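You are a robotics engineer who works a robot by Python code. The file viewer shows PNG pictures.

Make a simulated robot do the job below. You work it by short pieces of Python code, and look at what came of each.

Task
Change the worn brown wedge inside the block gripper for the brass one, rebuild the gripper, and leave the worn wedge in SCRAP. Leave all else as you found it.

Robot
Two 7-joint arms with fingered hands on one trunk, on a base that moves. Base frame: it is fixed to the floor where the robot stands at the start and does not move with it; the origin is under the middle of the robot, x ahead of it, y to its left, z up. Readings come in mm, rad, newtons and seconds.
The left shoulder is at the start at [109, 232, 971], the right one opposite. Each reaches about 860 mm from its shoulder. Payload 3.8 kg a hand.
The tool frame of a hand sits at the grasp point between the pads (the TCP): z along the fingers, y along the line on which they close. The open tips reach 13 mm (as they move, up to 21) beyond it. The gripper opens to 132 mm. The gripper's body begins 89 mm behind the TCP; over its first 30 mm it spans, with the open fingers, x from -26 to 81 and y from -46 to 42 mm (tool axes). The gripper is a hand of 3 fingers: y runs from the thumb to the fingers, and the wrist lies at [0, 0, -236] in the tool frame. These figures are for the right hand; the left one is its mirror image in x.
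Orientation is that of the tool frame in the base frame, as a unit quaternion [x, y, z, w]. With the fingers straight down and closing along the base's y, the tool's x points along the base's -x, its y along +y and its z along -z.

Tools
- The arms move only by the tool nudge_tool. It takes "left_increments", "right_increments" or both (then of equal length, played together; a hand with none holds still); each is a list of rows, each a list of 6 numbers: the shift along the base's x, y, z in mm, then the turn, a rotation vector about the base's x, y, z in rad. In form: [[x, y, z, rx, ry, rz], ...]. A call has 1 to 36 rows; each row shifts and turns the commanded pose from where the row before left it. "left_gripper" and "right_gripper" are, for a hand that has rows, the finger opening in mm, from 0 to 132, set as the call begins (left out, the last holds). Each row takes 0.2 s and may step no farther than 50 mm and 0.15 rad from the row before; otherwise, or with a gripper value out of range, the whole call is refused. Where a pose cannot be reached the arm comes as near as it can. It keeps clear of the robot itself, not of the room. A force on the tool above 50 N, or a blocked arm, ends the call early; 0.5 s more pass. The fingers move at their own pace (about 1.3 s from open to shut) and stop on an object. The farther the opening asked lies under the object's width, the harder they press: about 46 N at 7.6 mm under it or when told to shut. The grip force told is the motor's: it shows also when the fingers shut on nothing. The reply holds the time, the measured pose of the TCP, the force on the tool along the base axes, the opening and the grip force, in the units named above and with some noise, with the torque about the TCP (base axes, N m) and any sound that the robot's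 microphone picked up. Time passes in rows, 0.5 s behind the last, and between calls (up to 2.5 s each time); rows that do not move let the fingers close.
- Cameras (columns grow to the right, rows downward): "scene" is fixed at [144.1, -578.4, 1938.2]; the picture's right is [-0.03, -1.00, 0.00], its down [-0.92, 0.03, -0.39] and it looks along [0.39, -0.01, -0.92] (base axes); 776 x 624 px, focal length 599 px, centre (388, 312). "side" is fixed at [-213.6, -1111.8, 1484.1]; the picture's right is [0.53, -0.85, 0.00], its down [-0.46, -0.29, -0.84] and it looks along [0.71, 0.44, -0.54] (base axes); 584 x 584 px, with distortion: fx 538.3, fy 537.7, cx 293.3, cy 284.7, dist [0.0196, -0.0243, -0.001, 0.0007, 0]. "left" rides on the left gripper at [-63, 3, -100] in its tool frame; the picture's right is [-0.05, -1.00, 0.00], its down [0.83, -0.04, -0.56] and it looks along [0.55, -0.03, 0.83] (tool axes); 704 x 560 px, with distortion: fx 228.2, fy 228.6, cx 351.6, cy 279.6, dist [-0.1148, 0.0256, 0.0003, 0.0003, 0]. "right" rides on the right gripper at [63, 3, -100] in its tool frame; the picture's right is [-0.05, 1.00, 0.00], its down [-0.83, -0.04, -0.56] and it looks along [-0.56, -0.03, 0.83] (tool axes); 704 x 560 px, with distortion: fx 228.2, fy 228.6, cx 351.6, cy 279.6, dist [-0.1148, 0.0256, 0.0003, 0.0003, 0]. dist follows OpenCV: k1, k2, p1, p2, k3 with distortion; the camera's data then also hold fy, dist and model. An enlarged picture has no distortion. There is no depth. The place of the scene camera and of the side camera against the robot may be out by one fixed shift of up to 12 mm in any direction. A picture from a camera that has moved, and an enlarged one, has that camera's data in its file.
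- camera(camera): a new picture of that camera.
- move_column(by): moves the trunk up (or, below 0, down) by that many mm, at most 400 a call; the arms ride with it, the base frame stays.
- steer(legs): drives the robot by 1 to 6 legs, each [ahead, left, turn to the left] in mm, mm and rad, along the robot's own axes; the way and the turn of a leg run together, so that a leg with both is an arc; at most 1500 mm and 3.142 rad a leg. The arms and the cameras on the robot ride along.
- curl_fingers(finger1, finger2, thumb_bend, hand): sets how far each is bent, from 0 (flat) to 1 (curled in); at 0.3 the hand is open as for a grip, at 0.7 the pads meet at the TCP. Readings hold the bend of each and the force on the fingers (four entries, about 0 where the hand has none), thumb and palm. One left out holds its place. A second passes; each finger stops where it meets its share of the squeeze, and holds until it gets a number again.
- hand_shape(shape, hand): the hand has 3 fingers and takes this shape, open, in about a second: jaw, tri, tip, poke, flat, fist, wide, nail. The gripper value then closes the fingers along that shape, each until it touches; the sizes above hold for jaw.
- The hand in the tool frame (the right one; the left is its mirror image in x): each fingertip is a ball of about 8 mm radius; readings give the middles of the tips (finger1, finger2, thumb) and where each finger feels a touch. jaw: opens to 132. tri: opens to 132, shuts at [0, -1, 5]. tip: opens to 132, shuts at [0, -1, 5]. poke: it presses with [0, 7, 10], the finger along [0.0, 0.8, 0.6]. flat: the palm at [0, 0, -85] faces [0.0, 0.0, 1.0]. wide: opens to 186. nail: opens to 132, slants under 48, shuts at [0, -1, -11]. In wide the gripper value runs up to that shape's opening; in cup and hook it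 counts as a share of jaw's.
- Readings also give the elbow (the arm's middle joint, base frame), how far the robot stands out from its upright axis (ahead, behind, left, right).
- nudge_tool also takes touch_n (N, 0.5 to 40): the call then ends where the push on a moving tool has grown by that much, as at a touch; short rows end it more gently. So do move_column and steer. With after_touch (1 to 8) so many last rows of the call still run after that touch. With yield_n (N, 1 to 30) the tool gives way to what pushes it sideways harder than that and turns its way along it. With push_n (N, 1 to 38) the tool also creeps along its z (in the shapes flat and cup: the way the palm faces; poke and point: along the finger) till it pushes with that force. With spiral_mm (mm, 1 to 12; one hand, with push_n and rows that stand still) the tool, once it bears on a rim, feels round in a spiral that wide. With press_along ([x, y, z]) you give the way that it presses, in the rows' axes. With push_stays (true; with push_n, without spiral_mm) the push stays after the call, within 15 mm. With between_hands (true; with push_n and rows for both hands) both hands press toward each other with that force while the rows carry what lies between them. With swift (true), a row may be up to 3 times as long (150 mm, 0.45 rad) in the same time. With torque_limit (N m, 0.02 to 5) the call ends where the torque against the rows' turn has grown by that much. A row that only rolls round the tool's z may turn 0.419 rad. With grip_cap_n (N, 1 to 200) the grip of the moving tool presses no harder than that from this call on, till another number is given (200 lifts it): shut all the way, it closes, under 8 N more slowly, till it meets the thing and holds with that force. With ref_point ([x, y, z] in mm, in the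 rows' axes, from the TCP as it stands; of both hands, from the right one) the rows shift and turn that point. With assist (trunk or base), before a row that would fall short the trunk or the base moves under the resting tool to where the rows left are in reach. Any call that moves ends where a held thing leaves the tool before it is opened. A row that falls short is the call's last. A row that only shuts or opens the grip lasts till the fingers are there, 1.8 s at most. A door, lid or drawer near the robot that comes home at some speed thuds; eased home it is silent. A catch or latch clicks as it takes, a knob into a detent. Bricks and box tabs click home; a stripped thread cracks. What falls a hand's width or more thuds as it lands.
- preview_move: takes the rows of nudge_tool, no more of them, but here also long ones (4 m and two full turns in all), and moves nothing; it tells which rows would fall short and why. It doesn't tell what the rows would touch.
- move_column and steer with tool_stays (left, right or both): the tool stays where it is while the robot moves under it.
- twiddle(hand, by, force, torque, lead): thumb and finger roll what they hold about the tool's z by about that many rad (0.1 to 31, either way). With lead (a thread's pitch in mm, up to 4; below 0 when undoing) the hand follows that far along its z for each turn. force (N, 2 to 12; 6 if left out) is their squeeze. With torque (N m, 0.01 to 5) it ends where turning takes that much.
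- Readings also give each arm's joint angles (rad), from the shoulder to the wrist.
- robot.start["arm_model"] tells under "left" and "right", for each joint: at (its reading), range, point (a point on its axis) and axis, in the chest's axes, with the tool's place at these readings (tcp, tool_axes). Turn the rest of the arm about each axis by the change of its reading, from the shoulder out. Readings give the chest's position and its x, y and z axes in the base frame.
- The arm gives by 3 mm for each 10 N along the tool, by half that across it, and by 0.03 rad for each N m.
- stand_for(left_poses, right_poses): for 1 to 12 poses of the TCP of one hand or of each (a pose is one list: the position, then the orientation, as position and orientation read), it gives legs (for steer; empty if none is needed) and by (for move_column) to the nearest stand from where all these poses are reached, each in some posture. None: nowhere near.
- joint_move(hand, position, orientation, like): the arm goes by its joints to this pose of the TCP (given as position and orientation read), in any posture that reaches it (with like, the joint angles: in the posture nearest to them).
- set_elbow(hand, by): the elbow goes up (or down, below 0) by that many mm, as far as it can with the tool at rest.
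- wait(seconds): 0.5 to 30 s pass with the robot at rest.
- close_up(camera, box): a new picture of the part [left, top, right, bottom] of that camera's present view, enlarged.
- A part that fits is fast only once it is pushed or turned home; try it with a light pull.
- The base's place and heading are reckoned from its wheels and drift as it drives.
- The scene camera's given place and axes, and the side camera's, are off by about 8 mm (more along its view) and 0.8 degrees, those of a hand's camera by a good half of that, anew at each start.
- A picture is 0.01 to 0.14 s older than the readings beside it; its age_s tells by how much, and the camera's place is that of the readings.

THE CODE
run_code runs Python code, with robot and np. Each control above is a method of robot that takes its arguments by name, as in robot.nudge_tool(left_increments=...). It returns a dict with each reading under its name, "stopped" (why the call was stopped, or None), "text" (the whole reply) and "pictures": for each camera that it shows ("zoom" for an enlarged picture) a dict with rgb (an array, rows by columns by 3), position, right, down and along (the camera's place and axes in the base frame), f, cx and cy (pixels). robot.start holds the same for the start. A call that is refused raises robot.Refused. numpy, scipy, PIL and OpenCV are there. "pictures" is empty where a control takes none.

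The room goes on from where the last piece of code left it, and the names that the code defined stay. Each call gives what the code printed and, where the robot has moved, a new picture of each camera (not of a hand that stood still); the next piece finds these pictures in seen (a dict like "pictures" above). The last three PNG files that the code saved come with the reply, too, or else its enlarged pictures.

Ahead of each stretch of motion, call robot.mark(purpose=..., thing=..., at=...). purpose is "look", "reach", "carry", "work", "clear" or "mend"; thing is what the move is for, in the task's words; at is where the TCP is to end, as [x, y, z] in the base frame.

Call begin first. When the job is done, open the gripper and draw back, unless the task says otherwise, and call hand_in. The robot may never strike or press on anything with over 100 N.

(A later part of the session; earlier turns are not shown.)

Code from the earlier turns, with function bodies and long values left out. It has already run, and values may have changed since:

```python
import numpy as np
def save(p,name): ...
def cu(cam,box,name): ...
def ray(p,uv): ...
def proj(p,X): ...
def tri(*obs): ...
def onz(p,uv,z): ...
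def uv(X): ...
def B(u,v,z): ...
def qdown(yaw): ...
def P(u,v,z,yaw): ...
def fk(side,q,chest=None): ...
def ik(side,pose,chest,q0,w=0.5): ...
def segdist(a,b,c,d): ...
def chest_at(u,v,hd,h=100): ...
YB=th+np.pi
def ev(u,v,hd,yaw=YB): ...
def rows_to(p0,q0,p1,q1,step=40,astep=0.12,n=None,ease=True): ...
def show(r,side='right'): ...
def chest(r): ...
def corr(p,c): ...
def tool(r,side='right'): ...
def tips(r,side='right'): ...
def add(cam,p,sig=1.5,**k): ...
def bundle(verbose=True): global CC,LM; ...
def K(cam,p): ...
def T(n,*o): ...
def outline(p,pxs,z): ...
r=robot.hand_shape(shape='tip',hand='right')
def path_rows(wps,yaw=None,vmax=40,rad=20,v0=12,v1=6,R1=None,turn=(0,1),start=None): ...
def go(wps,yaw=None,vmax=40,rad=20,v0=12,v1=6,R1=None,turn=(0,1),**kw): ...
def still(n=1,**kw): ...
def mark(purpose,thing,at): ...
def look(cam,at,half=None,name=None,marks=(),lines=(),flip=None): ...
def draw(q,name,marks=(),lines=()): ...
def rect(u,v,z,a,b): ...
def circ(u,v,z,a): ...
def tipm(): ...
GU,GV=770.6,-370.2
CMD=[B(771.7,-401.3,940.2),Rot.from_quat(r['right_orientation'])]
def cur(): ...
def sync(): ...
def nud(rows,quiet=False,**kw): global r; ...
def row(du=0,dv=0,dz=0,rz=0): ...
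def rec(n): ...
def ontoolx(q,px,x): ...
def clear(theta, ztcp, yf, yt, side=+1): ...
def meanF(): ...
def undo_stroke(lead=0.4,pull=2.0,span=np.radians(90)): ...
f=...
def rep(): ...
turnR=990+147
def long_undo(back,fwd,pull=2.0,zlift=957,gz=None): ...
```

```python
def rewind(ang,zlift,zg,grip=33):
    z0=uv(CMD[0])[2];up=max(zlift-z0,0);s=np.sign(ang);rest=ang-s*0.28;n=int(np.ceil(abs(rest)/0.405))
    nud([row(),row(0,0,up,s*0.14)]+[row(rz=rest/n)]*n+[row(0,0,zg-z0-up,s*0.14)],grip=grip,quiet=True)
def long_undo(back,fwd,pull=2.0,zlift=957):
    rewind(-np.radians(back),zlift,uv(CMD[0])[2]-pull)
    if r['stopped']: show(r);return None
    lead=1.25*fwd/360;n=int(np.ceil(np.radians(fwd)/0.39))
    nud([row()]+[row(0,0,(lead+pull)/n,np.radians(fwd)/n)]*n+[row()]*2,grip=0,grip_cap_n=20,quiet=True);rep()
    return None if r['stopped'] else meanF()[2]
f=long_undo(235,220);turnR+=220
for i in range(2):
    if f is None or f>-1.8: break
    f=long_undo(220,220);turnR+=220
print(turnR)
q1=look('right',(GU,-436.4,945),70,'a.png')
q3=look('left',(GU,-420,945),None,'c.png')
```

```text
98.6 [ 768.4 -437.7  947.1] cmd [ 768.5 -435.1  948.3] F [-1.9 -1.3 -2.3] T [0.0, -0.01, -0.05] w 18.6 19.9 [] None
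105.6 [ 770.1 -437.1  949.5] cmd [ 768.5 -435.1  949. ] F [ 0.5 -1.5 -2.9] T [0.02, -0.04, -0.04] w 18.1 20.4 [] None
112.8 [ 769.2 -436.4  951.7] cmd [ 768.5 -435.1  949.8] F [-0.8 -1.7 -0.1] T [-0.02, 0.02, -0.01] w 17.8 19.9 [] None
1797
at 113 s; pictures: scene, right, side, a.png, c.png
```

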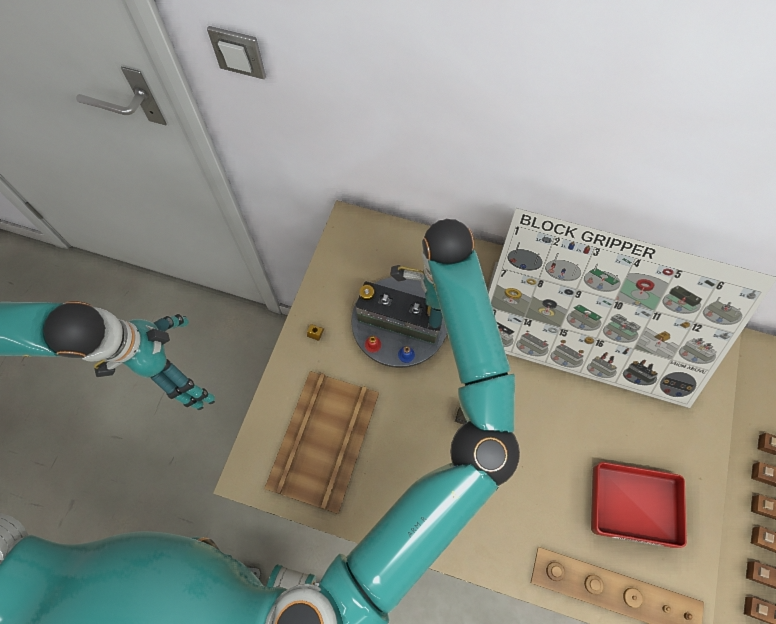

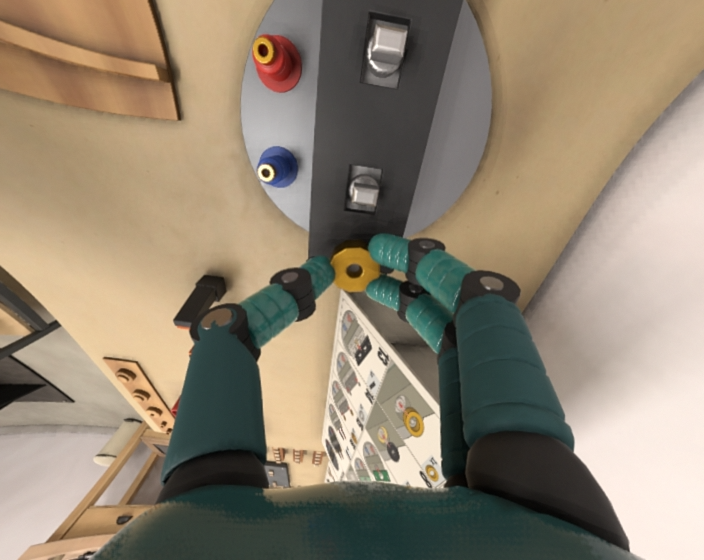

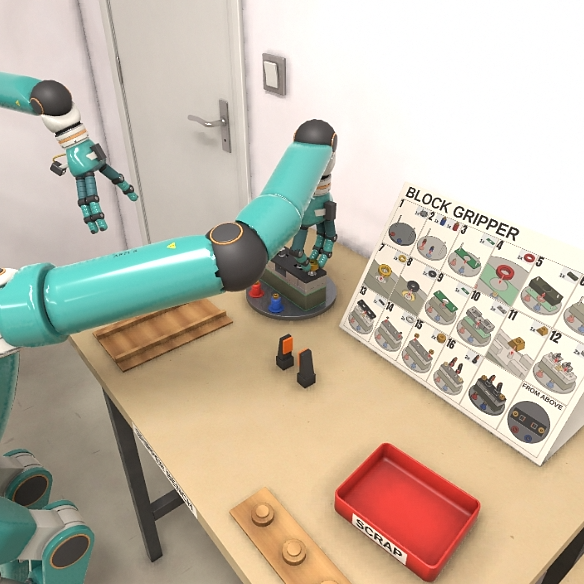

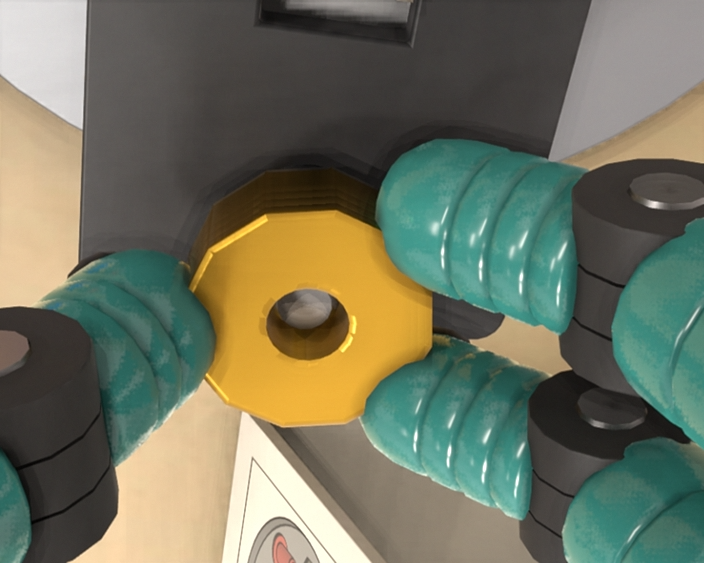

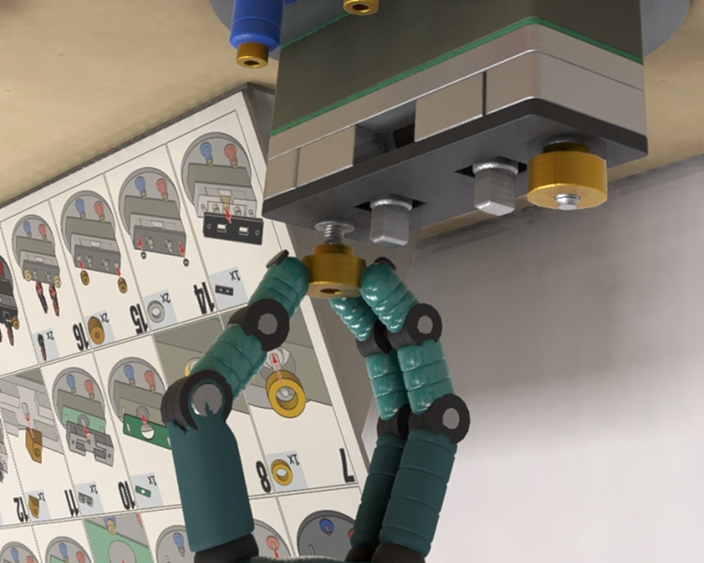

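```python
rec('nR_free')
def ang(): 
    R=CMD[1].as_matrix();return np.degrees((np.arctan2(R[1,1],R[0,1])-YB+np.pi/2)%(2*np.pi)-np.pi/2)
print(ang())
mark('carry','right nut',(530,-560,855))
rows=[row(dz=5),row(dz=9)]
st=(CMD[0]+B(0,0,14),CMD[1])
rows+=path_rows([(768.5,-435.1,990),(530,-560,955),(530,-560,864)],yaw=YB+np.radians(75),rad=40,start=st,turn=(0.02,0.92))
print(len(rows));nud(rows,quiet=True);rep()
nud([row(dz=-2)]*9,touch_n=3)
look('right',(530,-560,850),70,'a.png');rec('nR_put')
q2=look('scene',(GU,-400,930),None,'b.png')
q3=look('left',(GU,-420,945),None,'c.png')
```

```text
190.00000000000003
20
117.3 [ 530.4 -560.7  867.3] cmd [ 530. -560.  864.] F [-0.7  0.1 -0.5] T [0.05, 0.01, -0.02] w 17.9 20.4 [] None
t 119.2 stop stopped in row 7 (right hand): the force on the tool changed by as much as was asked; the commanded pose now lies on the row's line, as far along as the tool got
 uvz [ 530.5 -561.2  857.7] yaw-YB deg 75.12 z axis(uv) [-0.002, -0.0001]
 F(uvz) [ 0.1 -0.7  0.6] T [-0.03, 0.02, 0.0] w 18.4 gf 19.9 tip
 ff [10.9, 12.2, 0.1, 0.0, 18.5, 0.0] tips [[12.2, 15.4, 4.1], [-12.3, 12.9, 4.6], [0.3, -18.0, 3.0]]
 q [1.639, 2.061, -1.246, 2.19, -1.326, 1.323, -0.653] chest [88.8, -224.9, 1056.3]
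  | right_touch: [[6.9, 11.4, 4.0], [-8.5, 8.6, 5.1], [0.7, -11.7, 2.8]]
  | right joints allow a turn about the tool's z of: [3.665, -2.269]
  | stopped in row 7 (right hand): the force on the tool changed by as much as was asked; the commanded pose now lies on the row's line, as far along as the tool got
 CMD [ 530.5 -561.2  857.7]
at 119 s; pictures: scene, right, side, a.png, b.png, c.png
```

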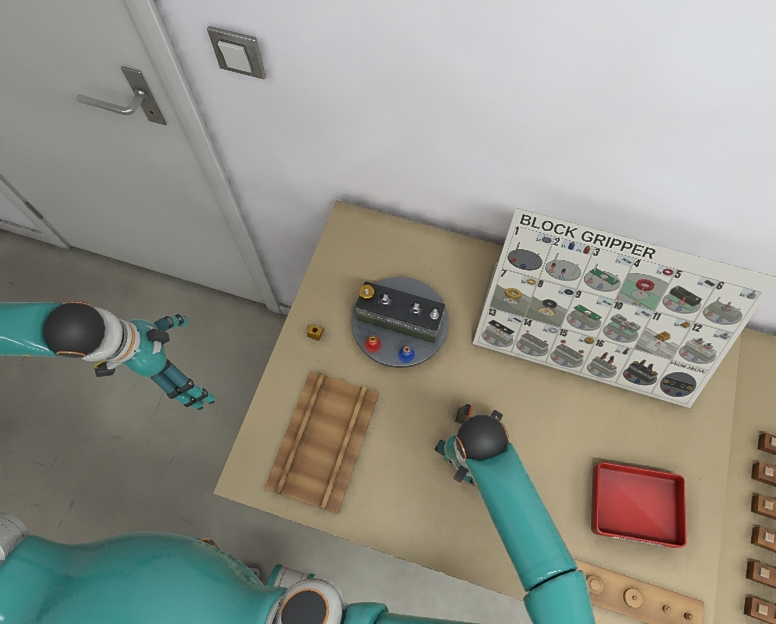

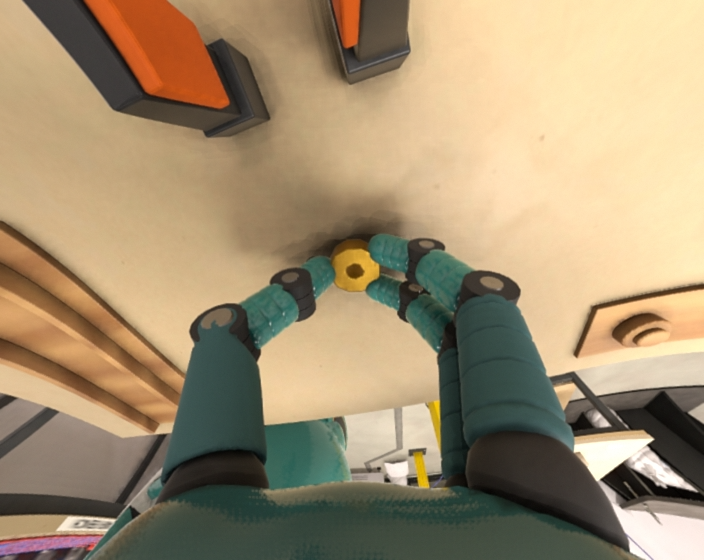

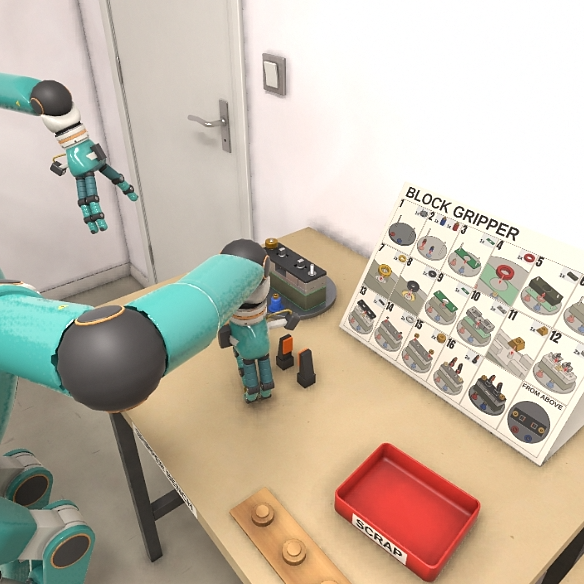

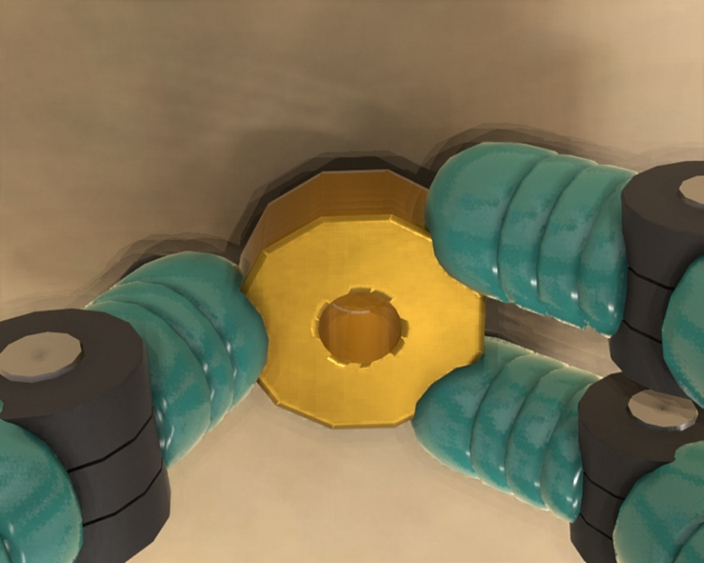

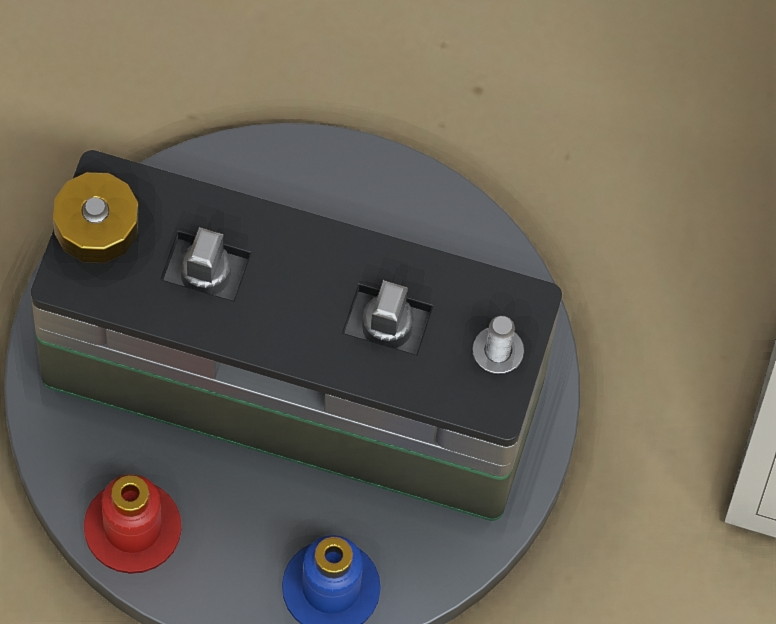

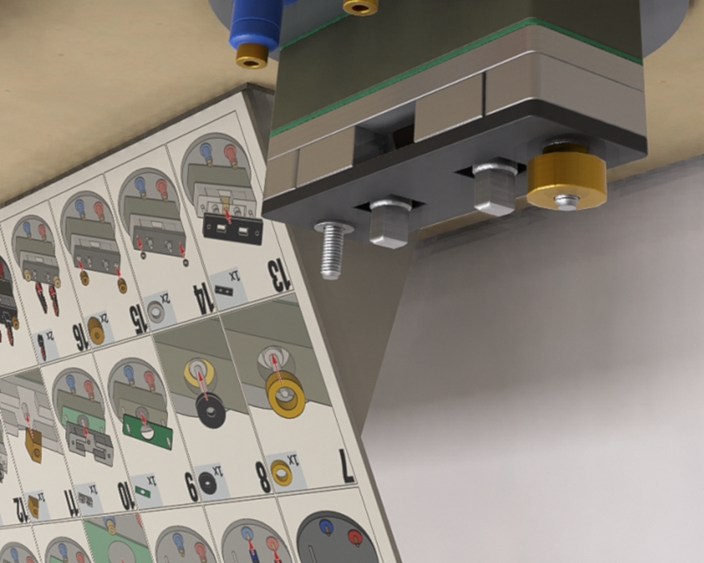

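```python
WASH_s=q2;WASH_l=q3
q2=look('side',(530,-560,860),None,'a.png',tipm(),[circ(530.5,-561.2,839.7,14)])
q3=look('left',(530,-560,860),None,'b.png',tipm(),[circ(530.5,-561.2,839.7,14)])
q1=look('side',(GU,-420,935),None,'c.png')
print(outline(WASH_s,[(473,349),(524,349),(498,326),(498,373)],926))
```

```text
[[ 767.6 -429.   926. ]
 [ 772.4 -444.2  926. ]
 [ 777.5 -434.3  926. ]
 [ 762.1 -438.7  926. ]]
at 119 s; pictures: a.png, b.png, c.png
```

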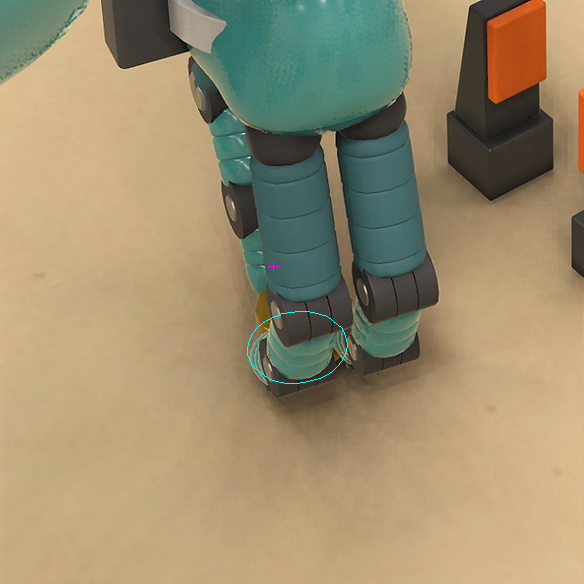

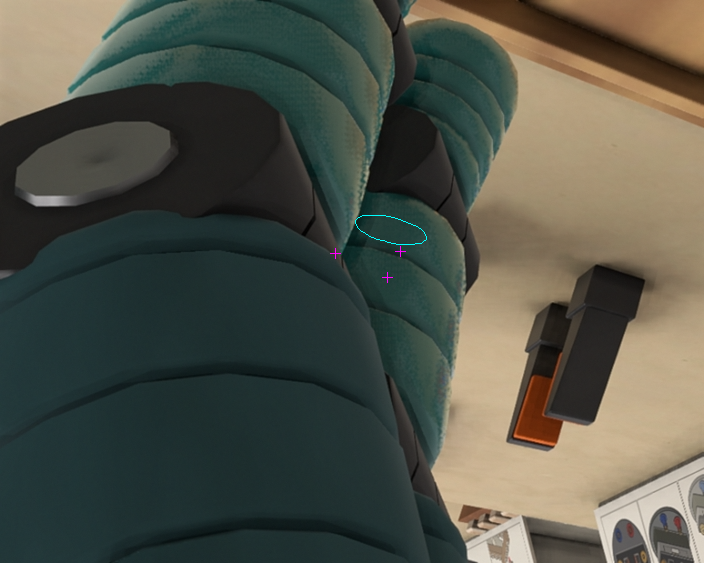

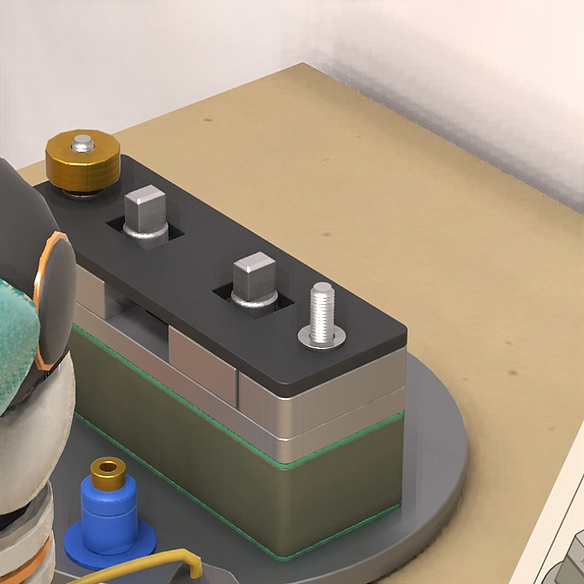

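```python
nud([row(dz=-1)]*3+[row()]*2,touch_n=3,quiet=True);rep();rec('nR_put')
mark('clear','right nut',tuple(uv(CMD[0])))
still(1,grip=40,quiet=True)
mark('reach','left nut',(769.9,-303.7,943))
go([(530.5,-561.2,950),(769.9,-303.7,992),(769.9,-303.7,943)],yaw=YB+np.radians(-50),rad=30,v1=4,turn=(0.12,0.88))
q1=look('right',(GU,-303.7,940),70,'a.png',tipm()+[tuple(uv(LM['studL']))])
q2=look('side',(GU,-303.7,945),None,'b.png')
q3=look('scene',(530,-560,850),None,'c.png')
```

```text
120.4 [ 530.5 -561.2  857.6] cmd [ 530.5 -561.2  857.6] F [-0.8  0.1  1.1] T [-0.04, 0.0, 0.01] w 18.4 20.0 [] stopped in row 4 (right hand): the force on the tool changed by as much as was asked; the commanded pose now lies on the row's line, as far along as the tool got
t 126.2 stop None
 uvz [ 772.2 -304.   941.8] yaw-YB deg -50.18 z axis(uv) [0.0037, -0.0025]
 F(uvz) [-0.3 -0.4 -0.6] T [0.01, 0.01, 0.03] w 40.1 gf 0.0 tip
 ff [0.0, 0.0, 0.0, 0.1, 0.0, 0.1] tips [[11.7, 27.6, 4.9], [-12.0, 28.2, 5.4], [0.4, -29.6, 3.7]]
 q [2.11, 0.911, -1.253, 1.08, -1.477, 1.751, 1.648] chest [87.4, -227.0, 1056.3]
  | right joints allow a turn about the tool's z of: [1.396, -4.538]
 CMD [ 769.9 -303.7  943. ]
at 126 s; pictures: scene, right, side, a.png, b.png, c.png
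```

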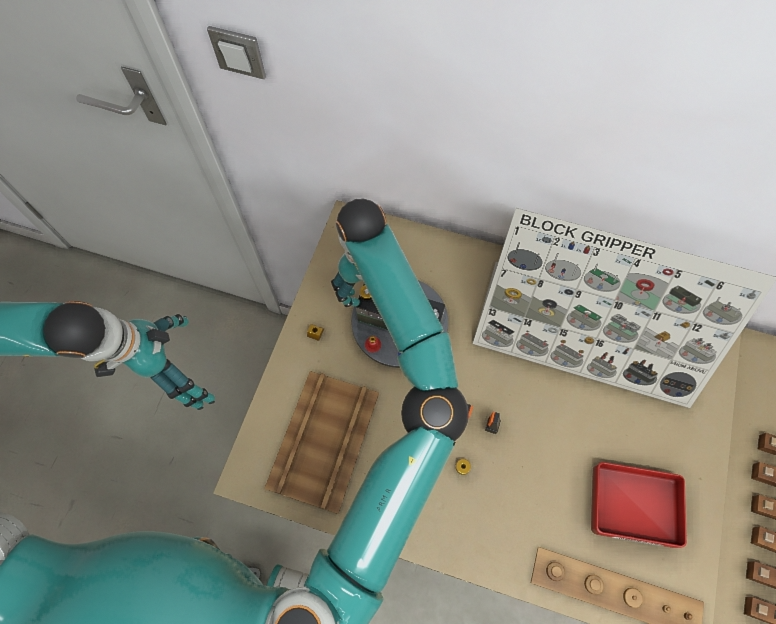

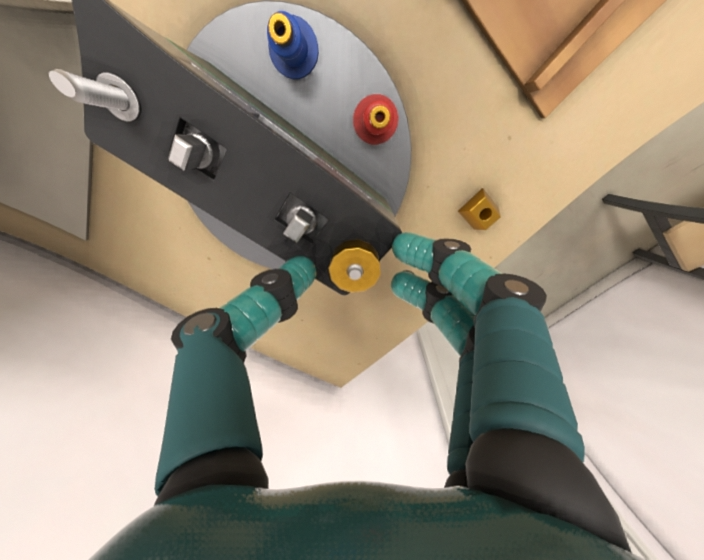

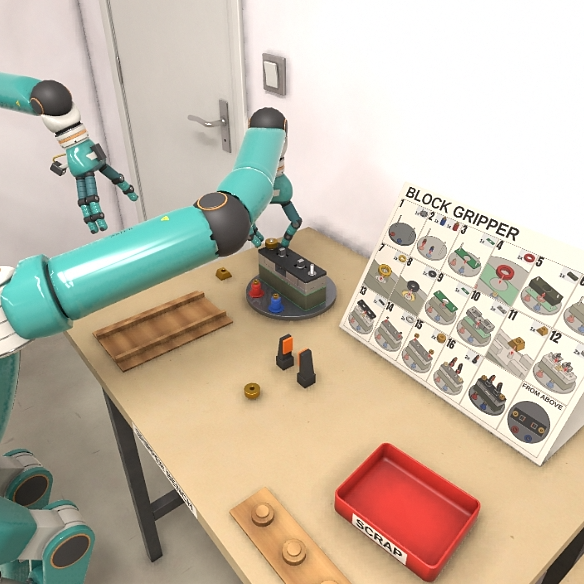

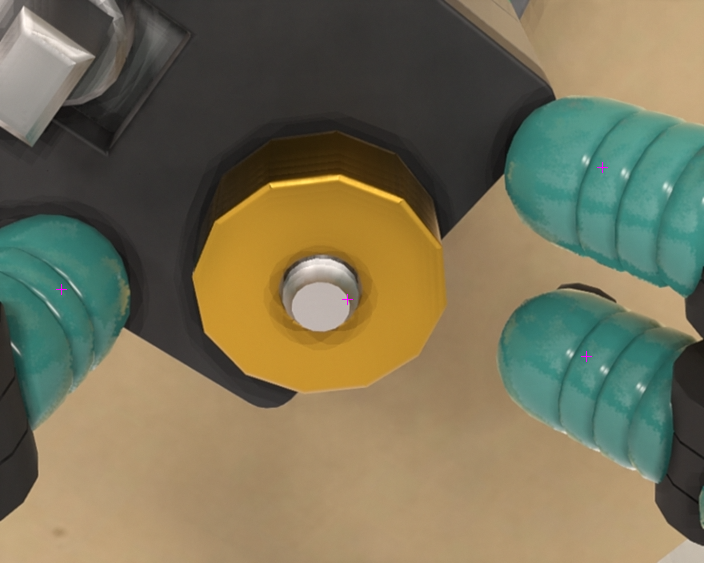

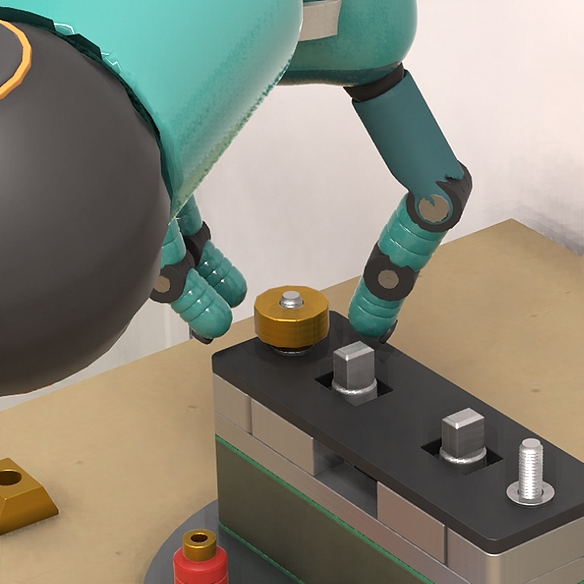

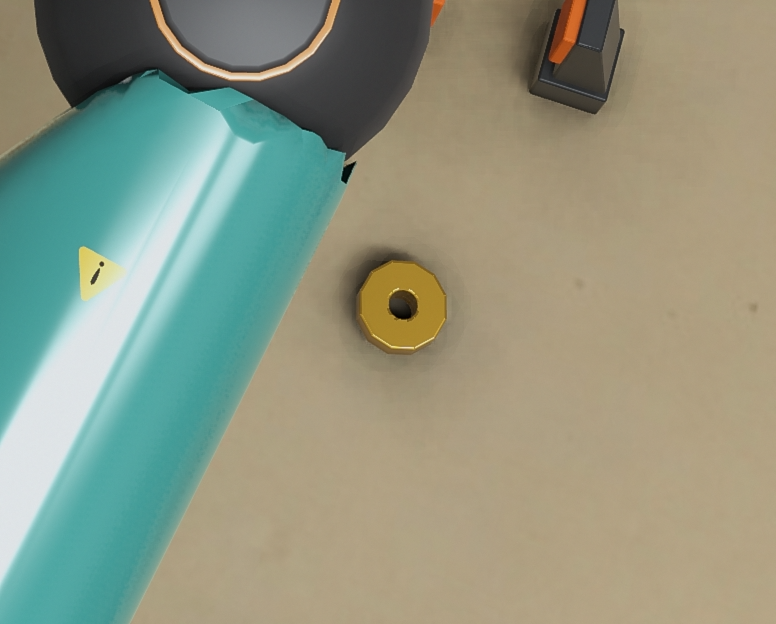

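```python
mark('work','left nut',(769.9,-303.7,944))
nud([row(dz=1),row(),row()],grip=0,grip_cap_n=20)
q1=look('right',(GU,-303.7,940),70,'a.png')
nud([row(0,0,0.78/13,np.radians(225)/13)]*13+[row()]*2,torque_limit=0.8,quiet=True);rep();turnL=225
q1=look('right',(GU,-303.7,940),70,'b.png')
q3=look('left',(GU,-340,945),None,'c.png')
```

```text
t 127.3 stop None
 uvz [ 771.8 -305.3  944. ] yaw-YB deg -50.18 z axis(uv) [0.0027, -0.0008]
 F(uvz) [-1.8 -0.4 -1. ] T [-0.02, 0.03, -0.05] w 19.8 gf 0.0 tip
 ff [0.0, 0.9, 0.0, 0.0, 0.7, 0.0] tips [[12.3, 18.6, 4.9], [-12.1, 16.6, 5.5], [-0.2, -21.1, 5.0]]
 q [2.114, 0.911, -1.253, 1.079, -1.475, 1.752, 1.646] chest [87.3, -227.0, 1056.3]
  | left_mean force: [0.09, 0.06, -0.13]
  | right_mean force: [0.35, -0.51, 0.11]
  | right_touch: [-, [-9.0, 10.9, 6.0], [-0.7, -13.2, 5.0]]
  | right joints allow a turn about the tool's z of: [1.396, -4.538]
 CMD [ 769.9 -303.7  944. ]
130.4 [ 769.7 -304.5  943.8] cmd [ 769.9 -303.7  944.8] F [ 0.  -0.4 -1.9] T [-0.01, -0.01, -0.05] w 18.1 14.1 [] None
at 130 s; pictures: scene, right, side, a.png, b.png, c.png
```

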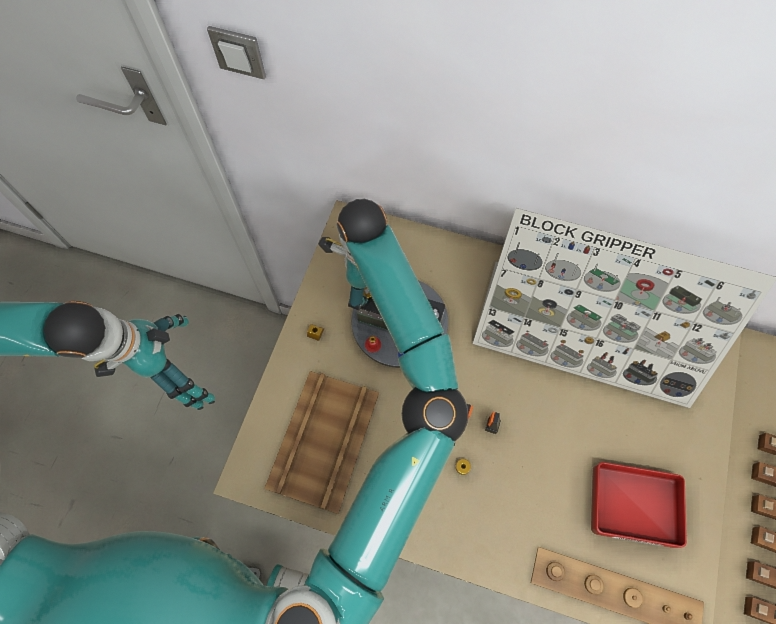

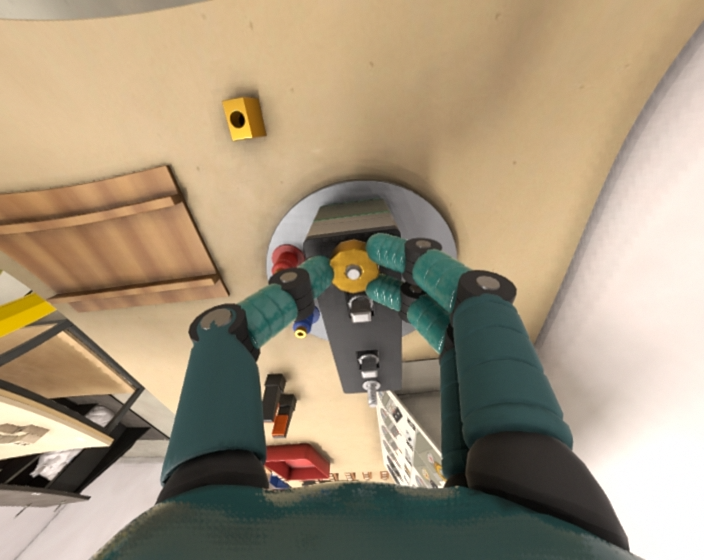

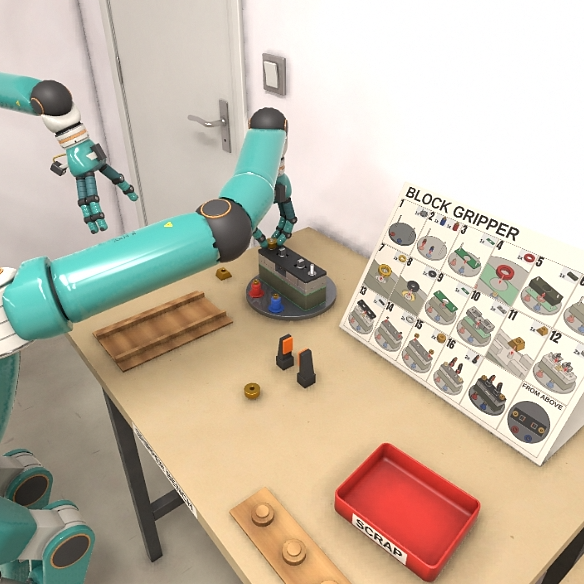

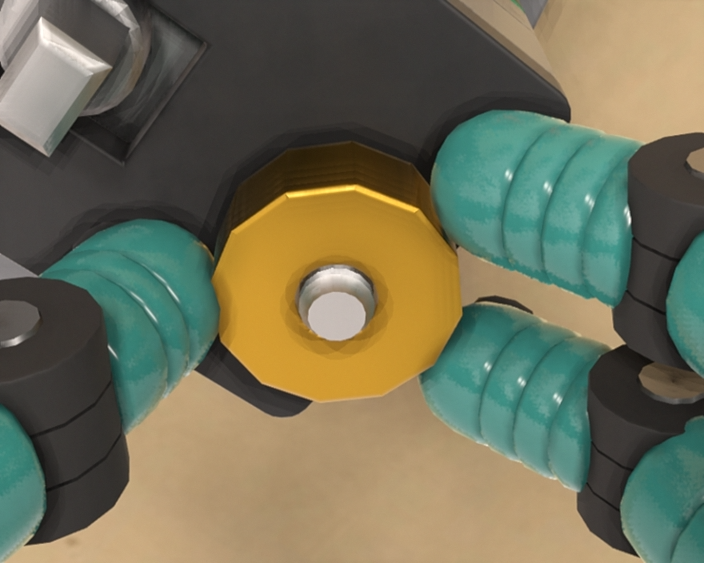

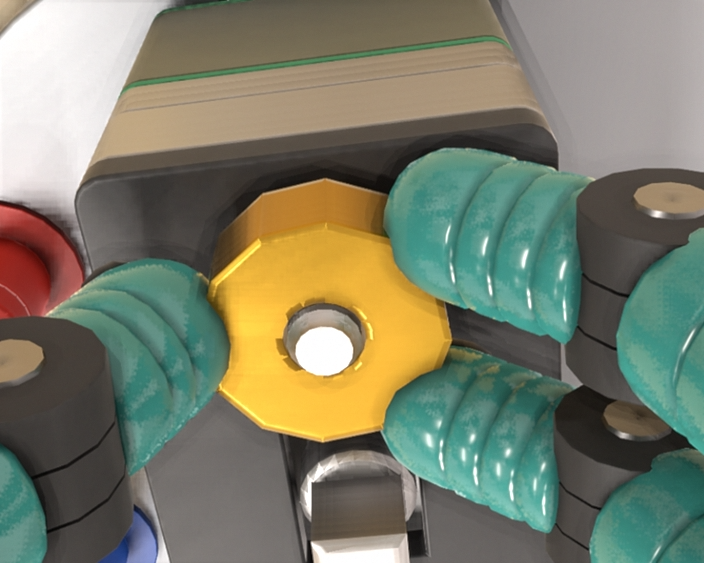

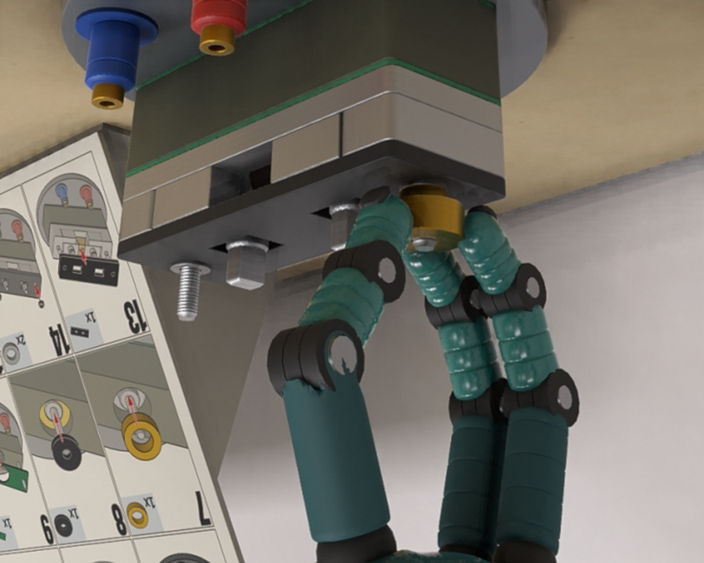

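```python
def long_undo(back,fwd,pull_prev,pull,zlift=957):
    rewind(-np.radians(back),zlift,uv(CMD[0])[2]-pull_prev)
    if r['stopped']: show(r);return None
    lead=1.25*fwd/360;n=int(np.ceil(np.radians(fwd)/0.4))
    nud([row()]+[row(0,0,(lead+pull)/n,np.radians(fwd)/n)]*n+([row()]*2 if pull else []),grip=0,grip_cap_n=20,quiet=True);rep()
    return None if r['stopped'] else (meanF()[2] if pull else -9)
pp=0.8
for i in range(8):
    pull=2.2 if turnL+225>1500 else 0
    f=long_undo(225,225,pp,pull);pp=pull;turnL+=225
    if f is None or f>-1.5 or turnL>=1800: break
print(turnL)
q1=look('right',(GU,-303.7,948),70,'a.png')
q3=look('left',(GU,-340,945),None,'c.png')
```

```text
137.6 [ 769.7 -303.9  943.5] cmd [ 769.9 -303.7  944.8] F [-3.5  0.  -0.1] T [0.0, 0.0, 0.0] w 16.3 19.9 [] None
145.3 [ 770.1 -304.4  944.9] cmd [ 769.9 -303.7  945.5] F [-1.4 -0.4 -1. ] T [-0.02, -0.01, -0.01] w 15.6 20.1 [] None
153.2 [ 771.5 -305.   947.1] cmd [ 769.9 -303.7  946.3] F [ 0.7 -3.   0. ] T [0.0, -0.03, 0.0] w 17.6 19.5 [] None
160.3 [ 770.1 -304.9  947.7] cmd [ 769.9 -303.7  947.1] F [-0.8 -2.3  0.9] T [-0.02, 0.03, -0.03] w 17.2 18.3 [] None
167.6 [ 770.9 -304.4  948.1] cmd [ 769.9 -303.7  947.9] F [-1.8 -1.2  0.4] T [-0.01, 0.02, -0.07] w 17.7 19.7 [] None
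175.1 [ 770.6 -302.4  951.9] cmd [ 769.9 -303.7  950.9] F [-0.7 -0.3 -0.5] T [0.0, 0.01, 0.0] w 17.2 20.5 [] None
1575
at 175 s; pictures: scene, right, side, a.png, c.png
```

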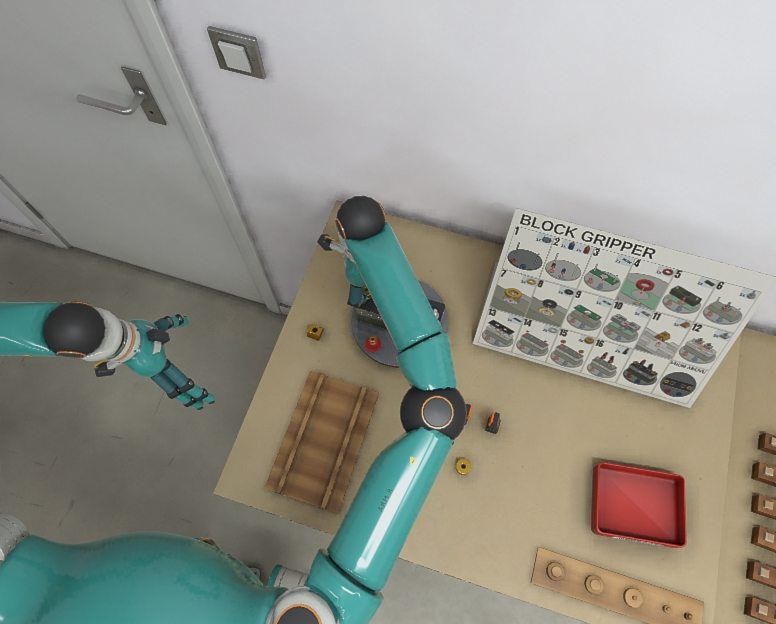

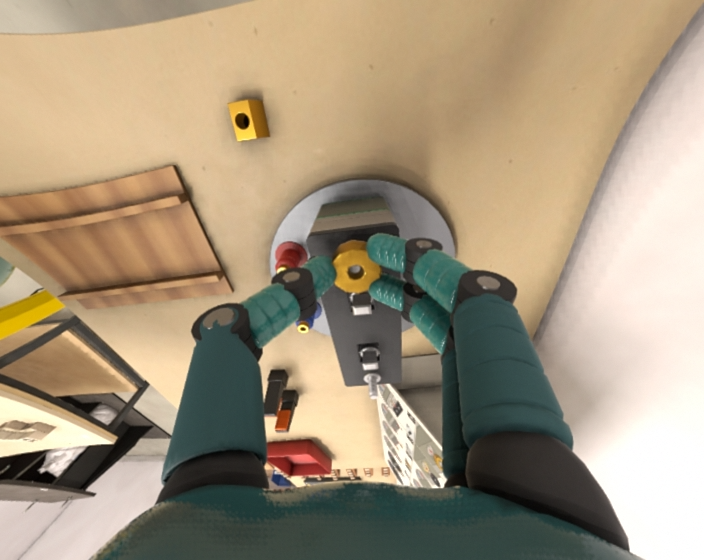

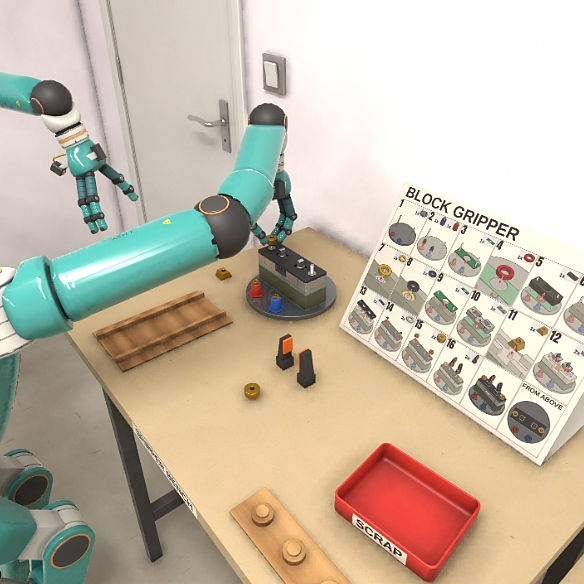

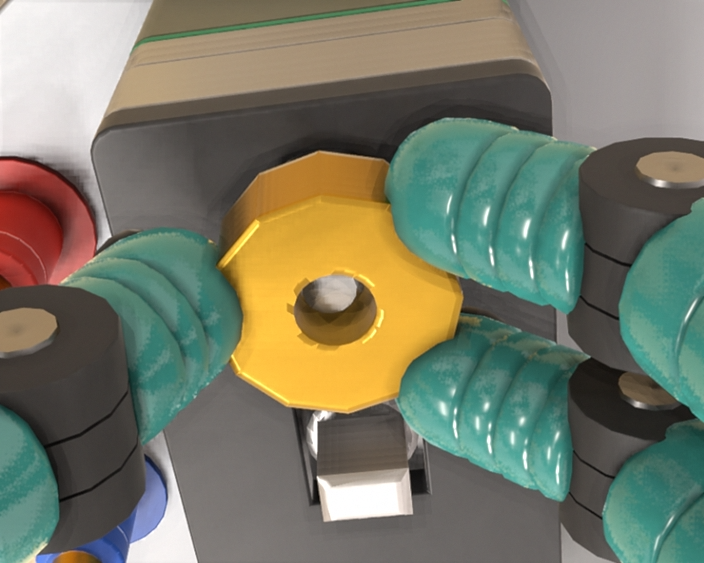

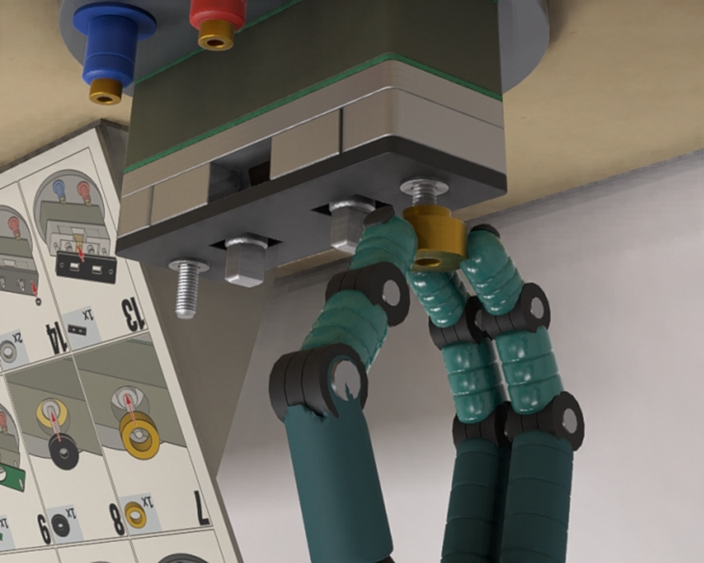

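```python
rec('nL_free')
mark('carry','left nut',(530,-478,857))
nud([row(dz=4),row(dz=5),row(dz=5)],touch_n=6,quiet=True);rep()
if not r['stopped']:
    go([(769.9,-303.7,992),(530,-478,950),(530,-478,864)],yaw=YB+np.radians(85),rad=35,turn=(0.0,0.92),quiet=True);rep()
    nud([row(dz=-2)]*8,touch_n=3)
    look('right',(530,-478,850),70,'a.png');rec('nL_put')
    W0s=look('scene',(GU,GV,930),None,'b.png')
    W0l=look('left',(GU,GV,930),None,'c.png')
```

```text
176.2 [ 771.4 -304.8  965.4] cmd [ 769.9 -303.7  964.9] F [ 0.3  0.9 -0.8] T [0.01, -0.04, 0.02] w 16.7 19.7 [] None
179.6 [ 530.5 -479.   865.3] cmd [ 530. -478.  864.] F [-0.6 -0.2  0. ] T [-0.02, -0.01, 0.01] w 16.7 20.3 [] None
t 181.3 stop stopped in row 6 (right hand): the force on the tool changed by as much as was asked; the commanded pose now lies on the row's line, as far along as the tool got
 uvz [ 530.2 -477.2  857.4] yaw-YB deg 84.71 z axis(uv) [0.0042, -0.0015]
 F(uvz) [-0.9  0.1  0.5] T [0.03, 0.01, -0.02] w 16.7 gf 20.2 tip
 ff [11.9, 10.5, 0.0, 0.1, 17.1, 0.0] tips [[12.6, 13.6, 3.6], [-11.9, 13.5, 4.8], [0.0, -16.5, 3.7]]
 q [1.799, 1.859, -1.295, 2.299, -1.388, 1.389, -0.492] chest [87.2, -226.5, 1057.5]
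  | right_touch: [[7.9, 10.3, 4.2], [-7.8, 10.6, 3.7], [0.0, -12.9, 3.8]]
  | right joints allow a turn about the tool's z of: [3.491, -2.443]
  | stopped in row 6 (right hand): the force on the tool changed by as much as was asked; the commanded pose now lies on the row's line, as far along as the tool got
 CMD [ 530.2 -477.2  857.4]
at 181 s; pictures: scene, right, side, a.png, b.png, c.png
```

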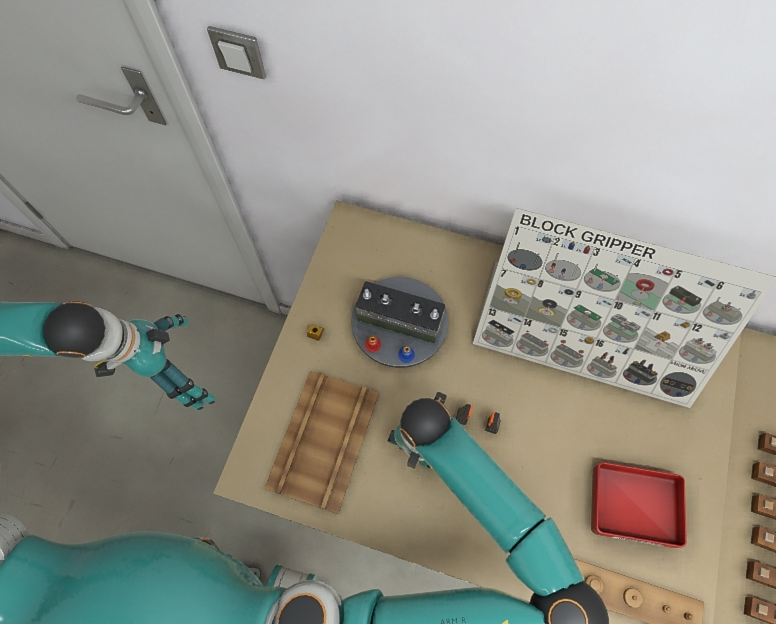

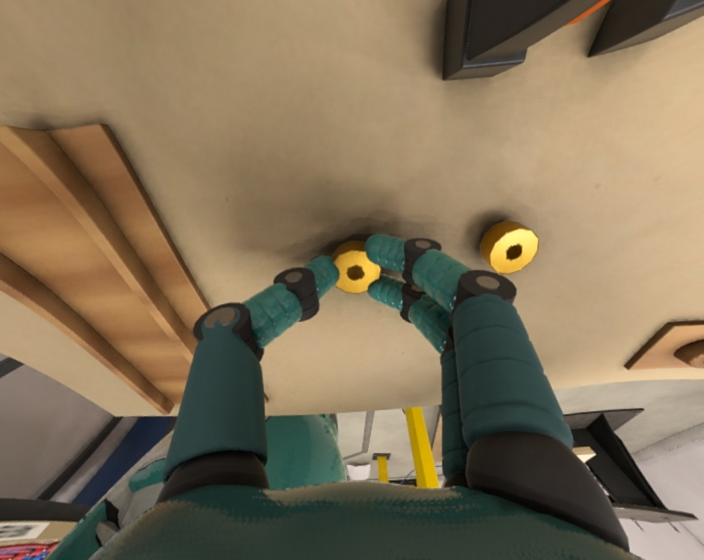

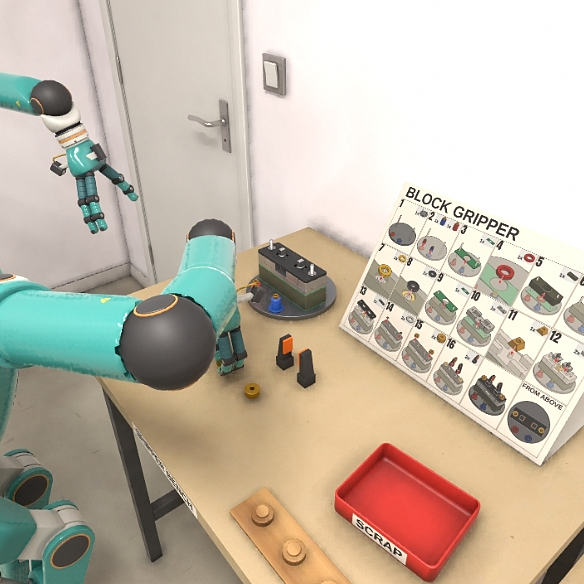

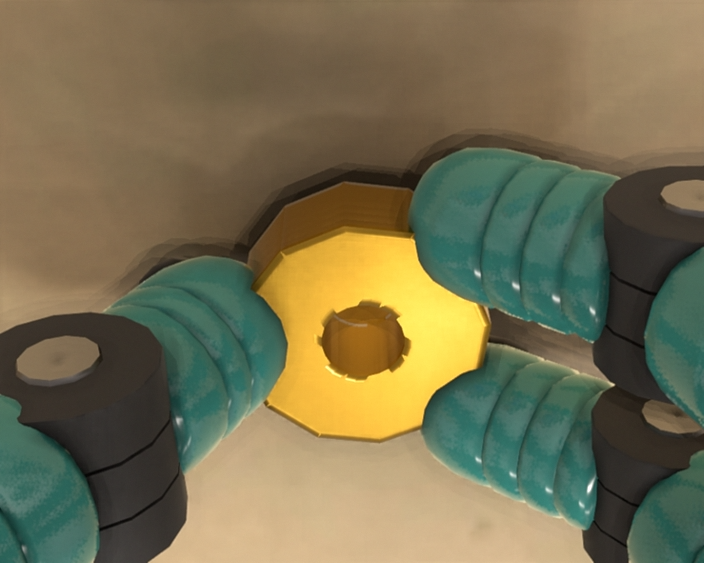

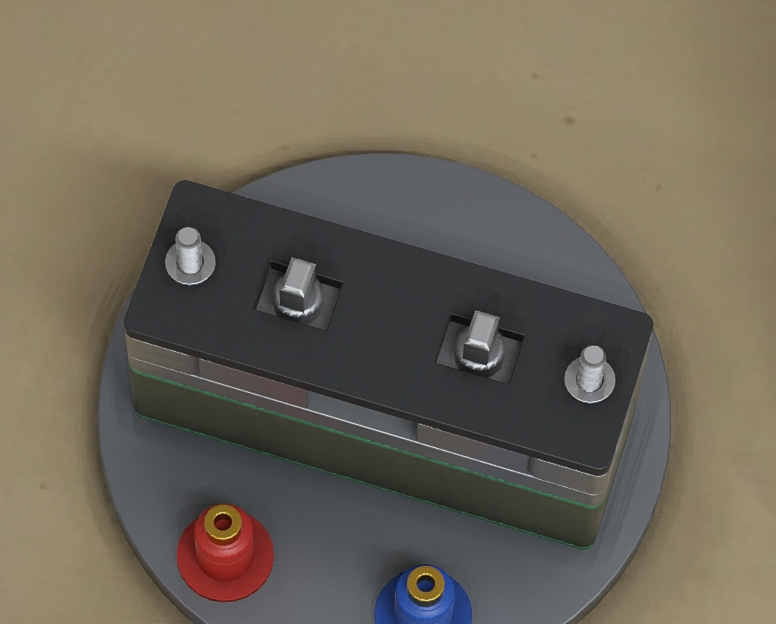

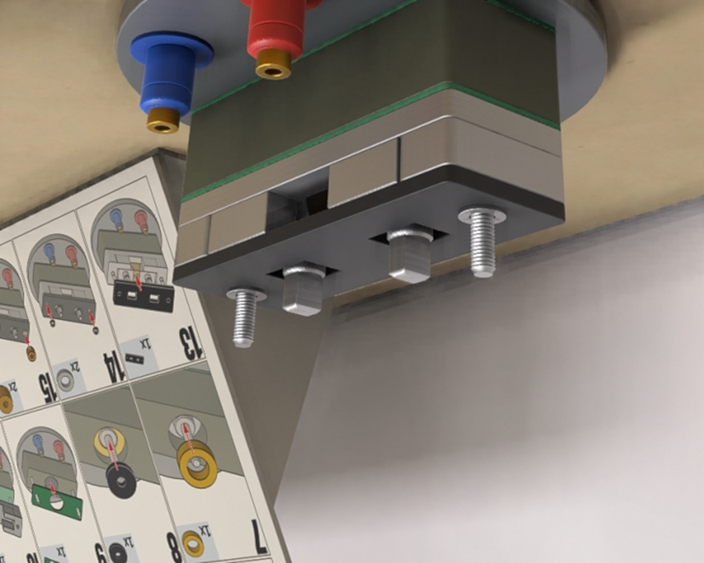

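```python
mark('clear','left nut',tuple(uv(CMD[0])))
still(1,grip=36,quiet=True)
mark('reach','cover',(770.6,-370.2,927))
rows=path_rows([(530.2,-477.2,945),(770.6,-370.2,985),(770.6,-370.2,927)],rad=30,v1=4,turn=(0.15,0.85))
k=next(i for i in range(len(rows)) if sum(x[2] for x in rows[:i+1])>30)+1
nud(rows[:k],quiet=True) if False else None
print(len(rows),k)
# the neighbour nut is 80 mm off, so the hand may open fully while it rises
nud(rows,grip=74)
q1=look('right',(GU,GV,922),110,'a.png',tipm(),[rect(GU,GV,924.3,28,80)])
q2=look('side',(GU,GV,930),None,'b.png',tipm())
q3=look('left',(GU,GV,930),None,'c.png',tipm())
```

```text
17 2
t 186.2 stop None
 uvz [ 770.6 -371.7  926.4] yaw-YB deg -0.08 z axis(uv) [0.0005, -0.0028]
 F(uvz) [0.  0.  0.4] T [-0.02, 0.01, -0.03] w 72.6 gf 0.1 tip
 ff [0.0, 0.1, 0.0, 0.0, 0.0, 0.0] tips [[11.8, 45.0, 5.1], [-11.5, 44.5, 4.7], [0.0, -46.3, 3.7]]
 q [2.059, 1.066, -1.297, 1.168, -1.447, 1.696, 0.693] chest [86.8, -225.5, 1059.8]
  | right joints allow a turn about the tool's z of: [2.269, -3.665]
 CMD [ 770.6 -370.2  927. ]
at 186 s; pictures: scene, right, side, a.png, b.png, c.png
```

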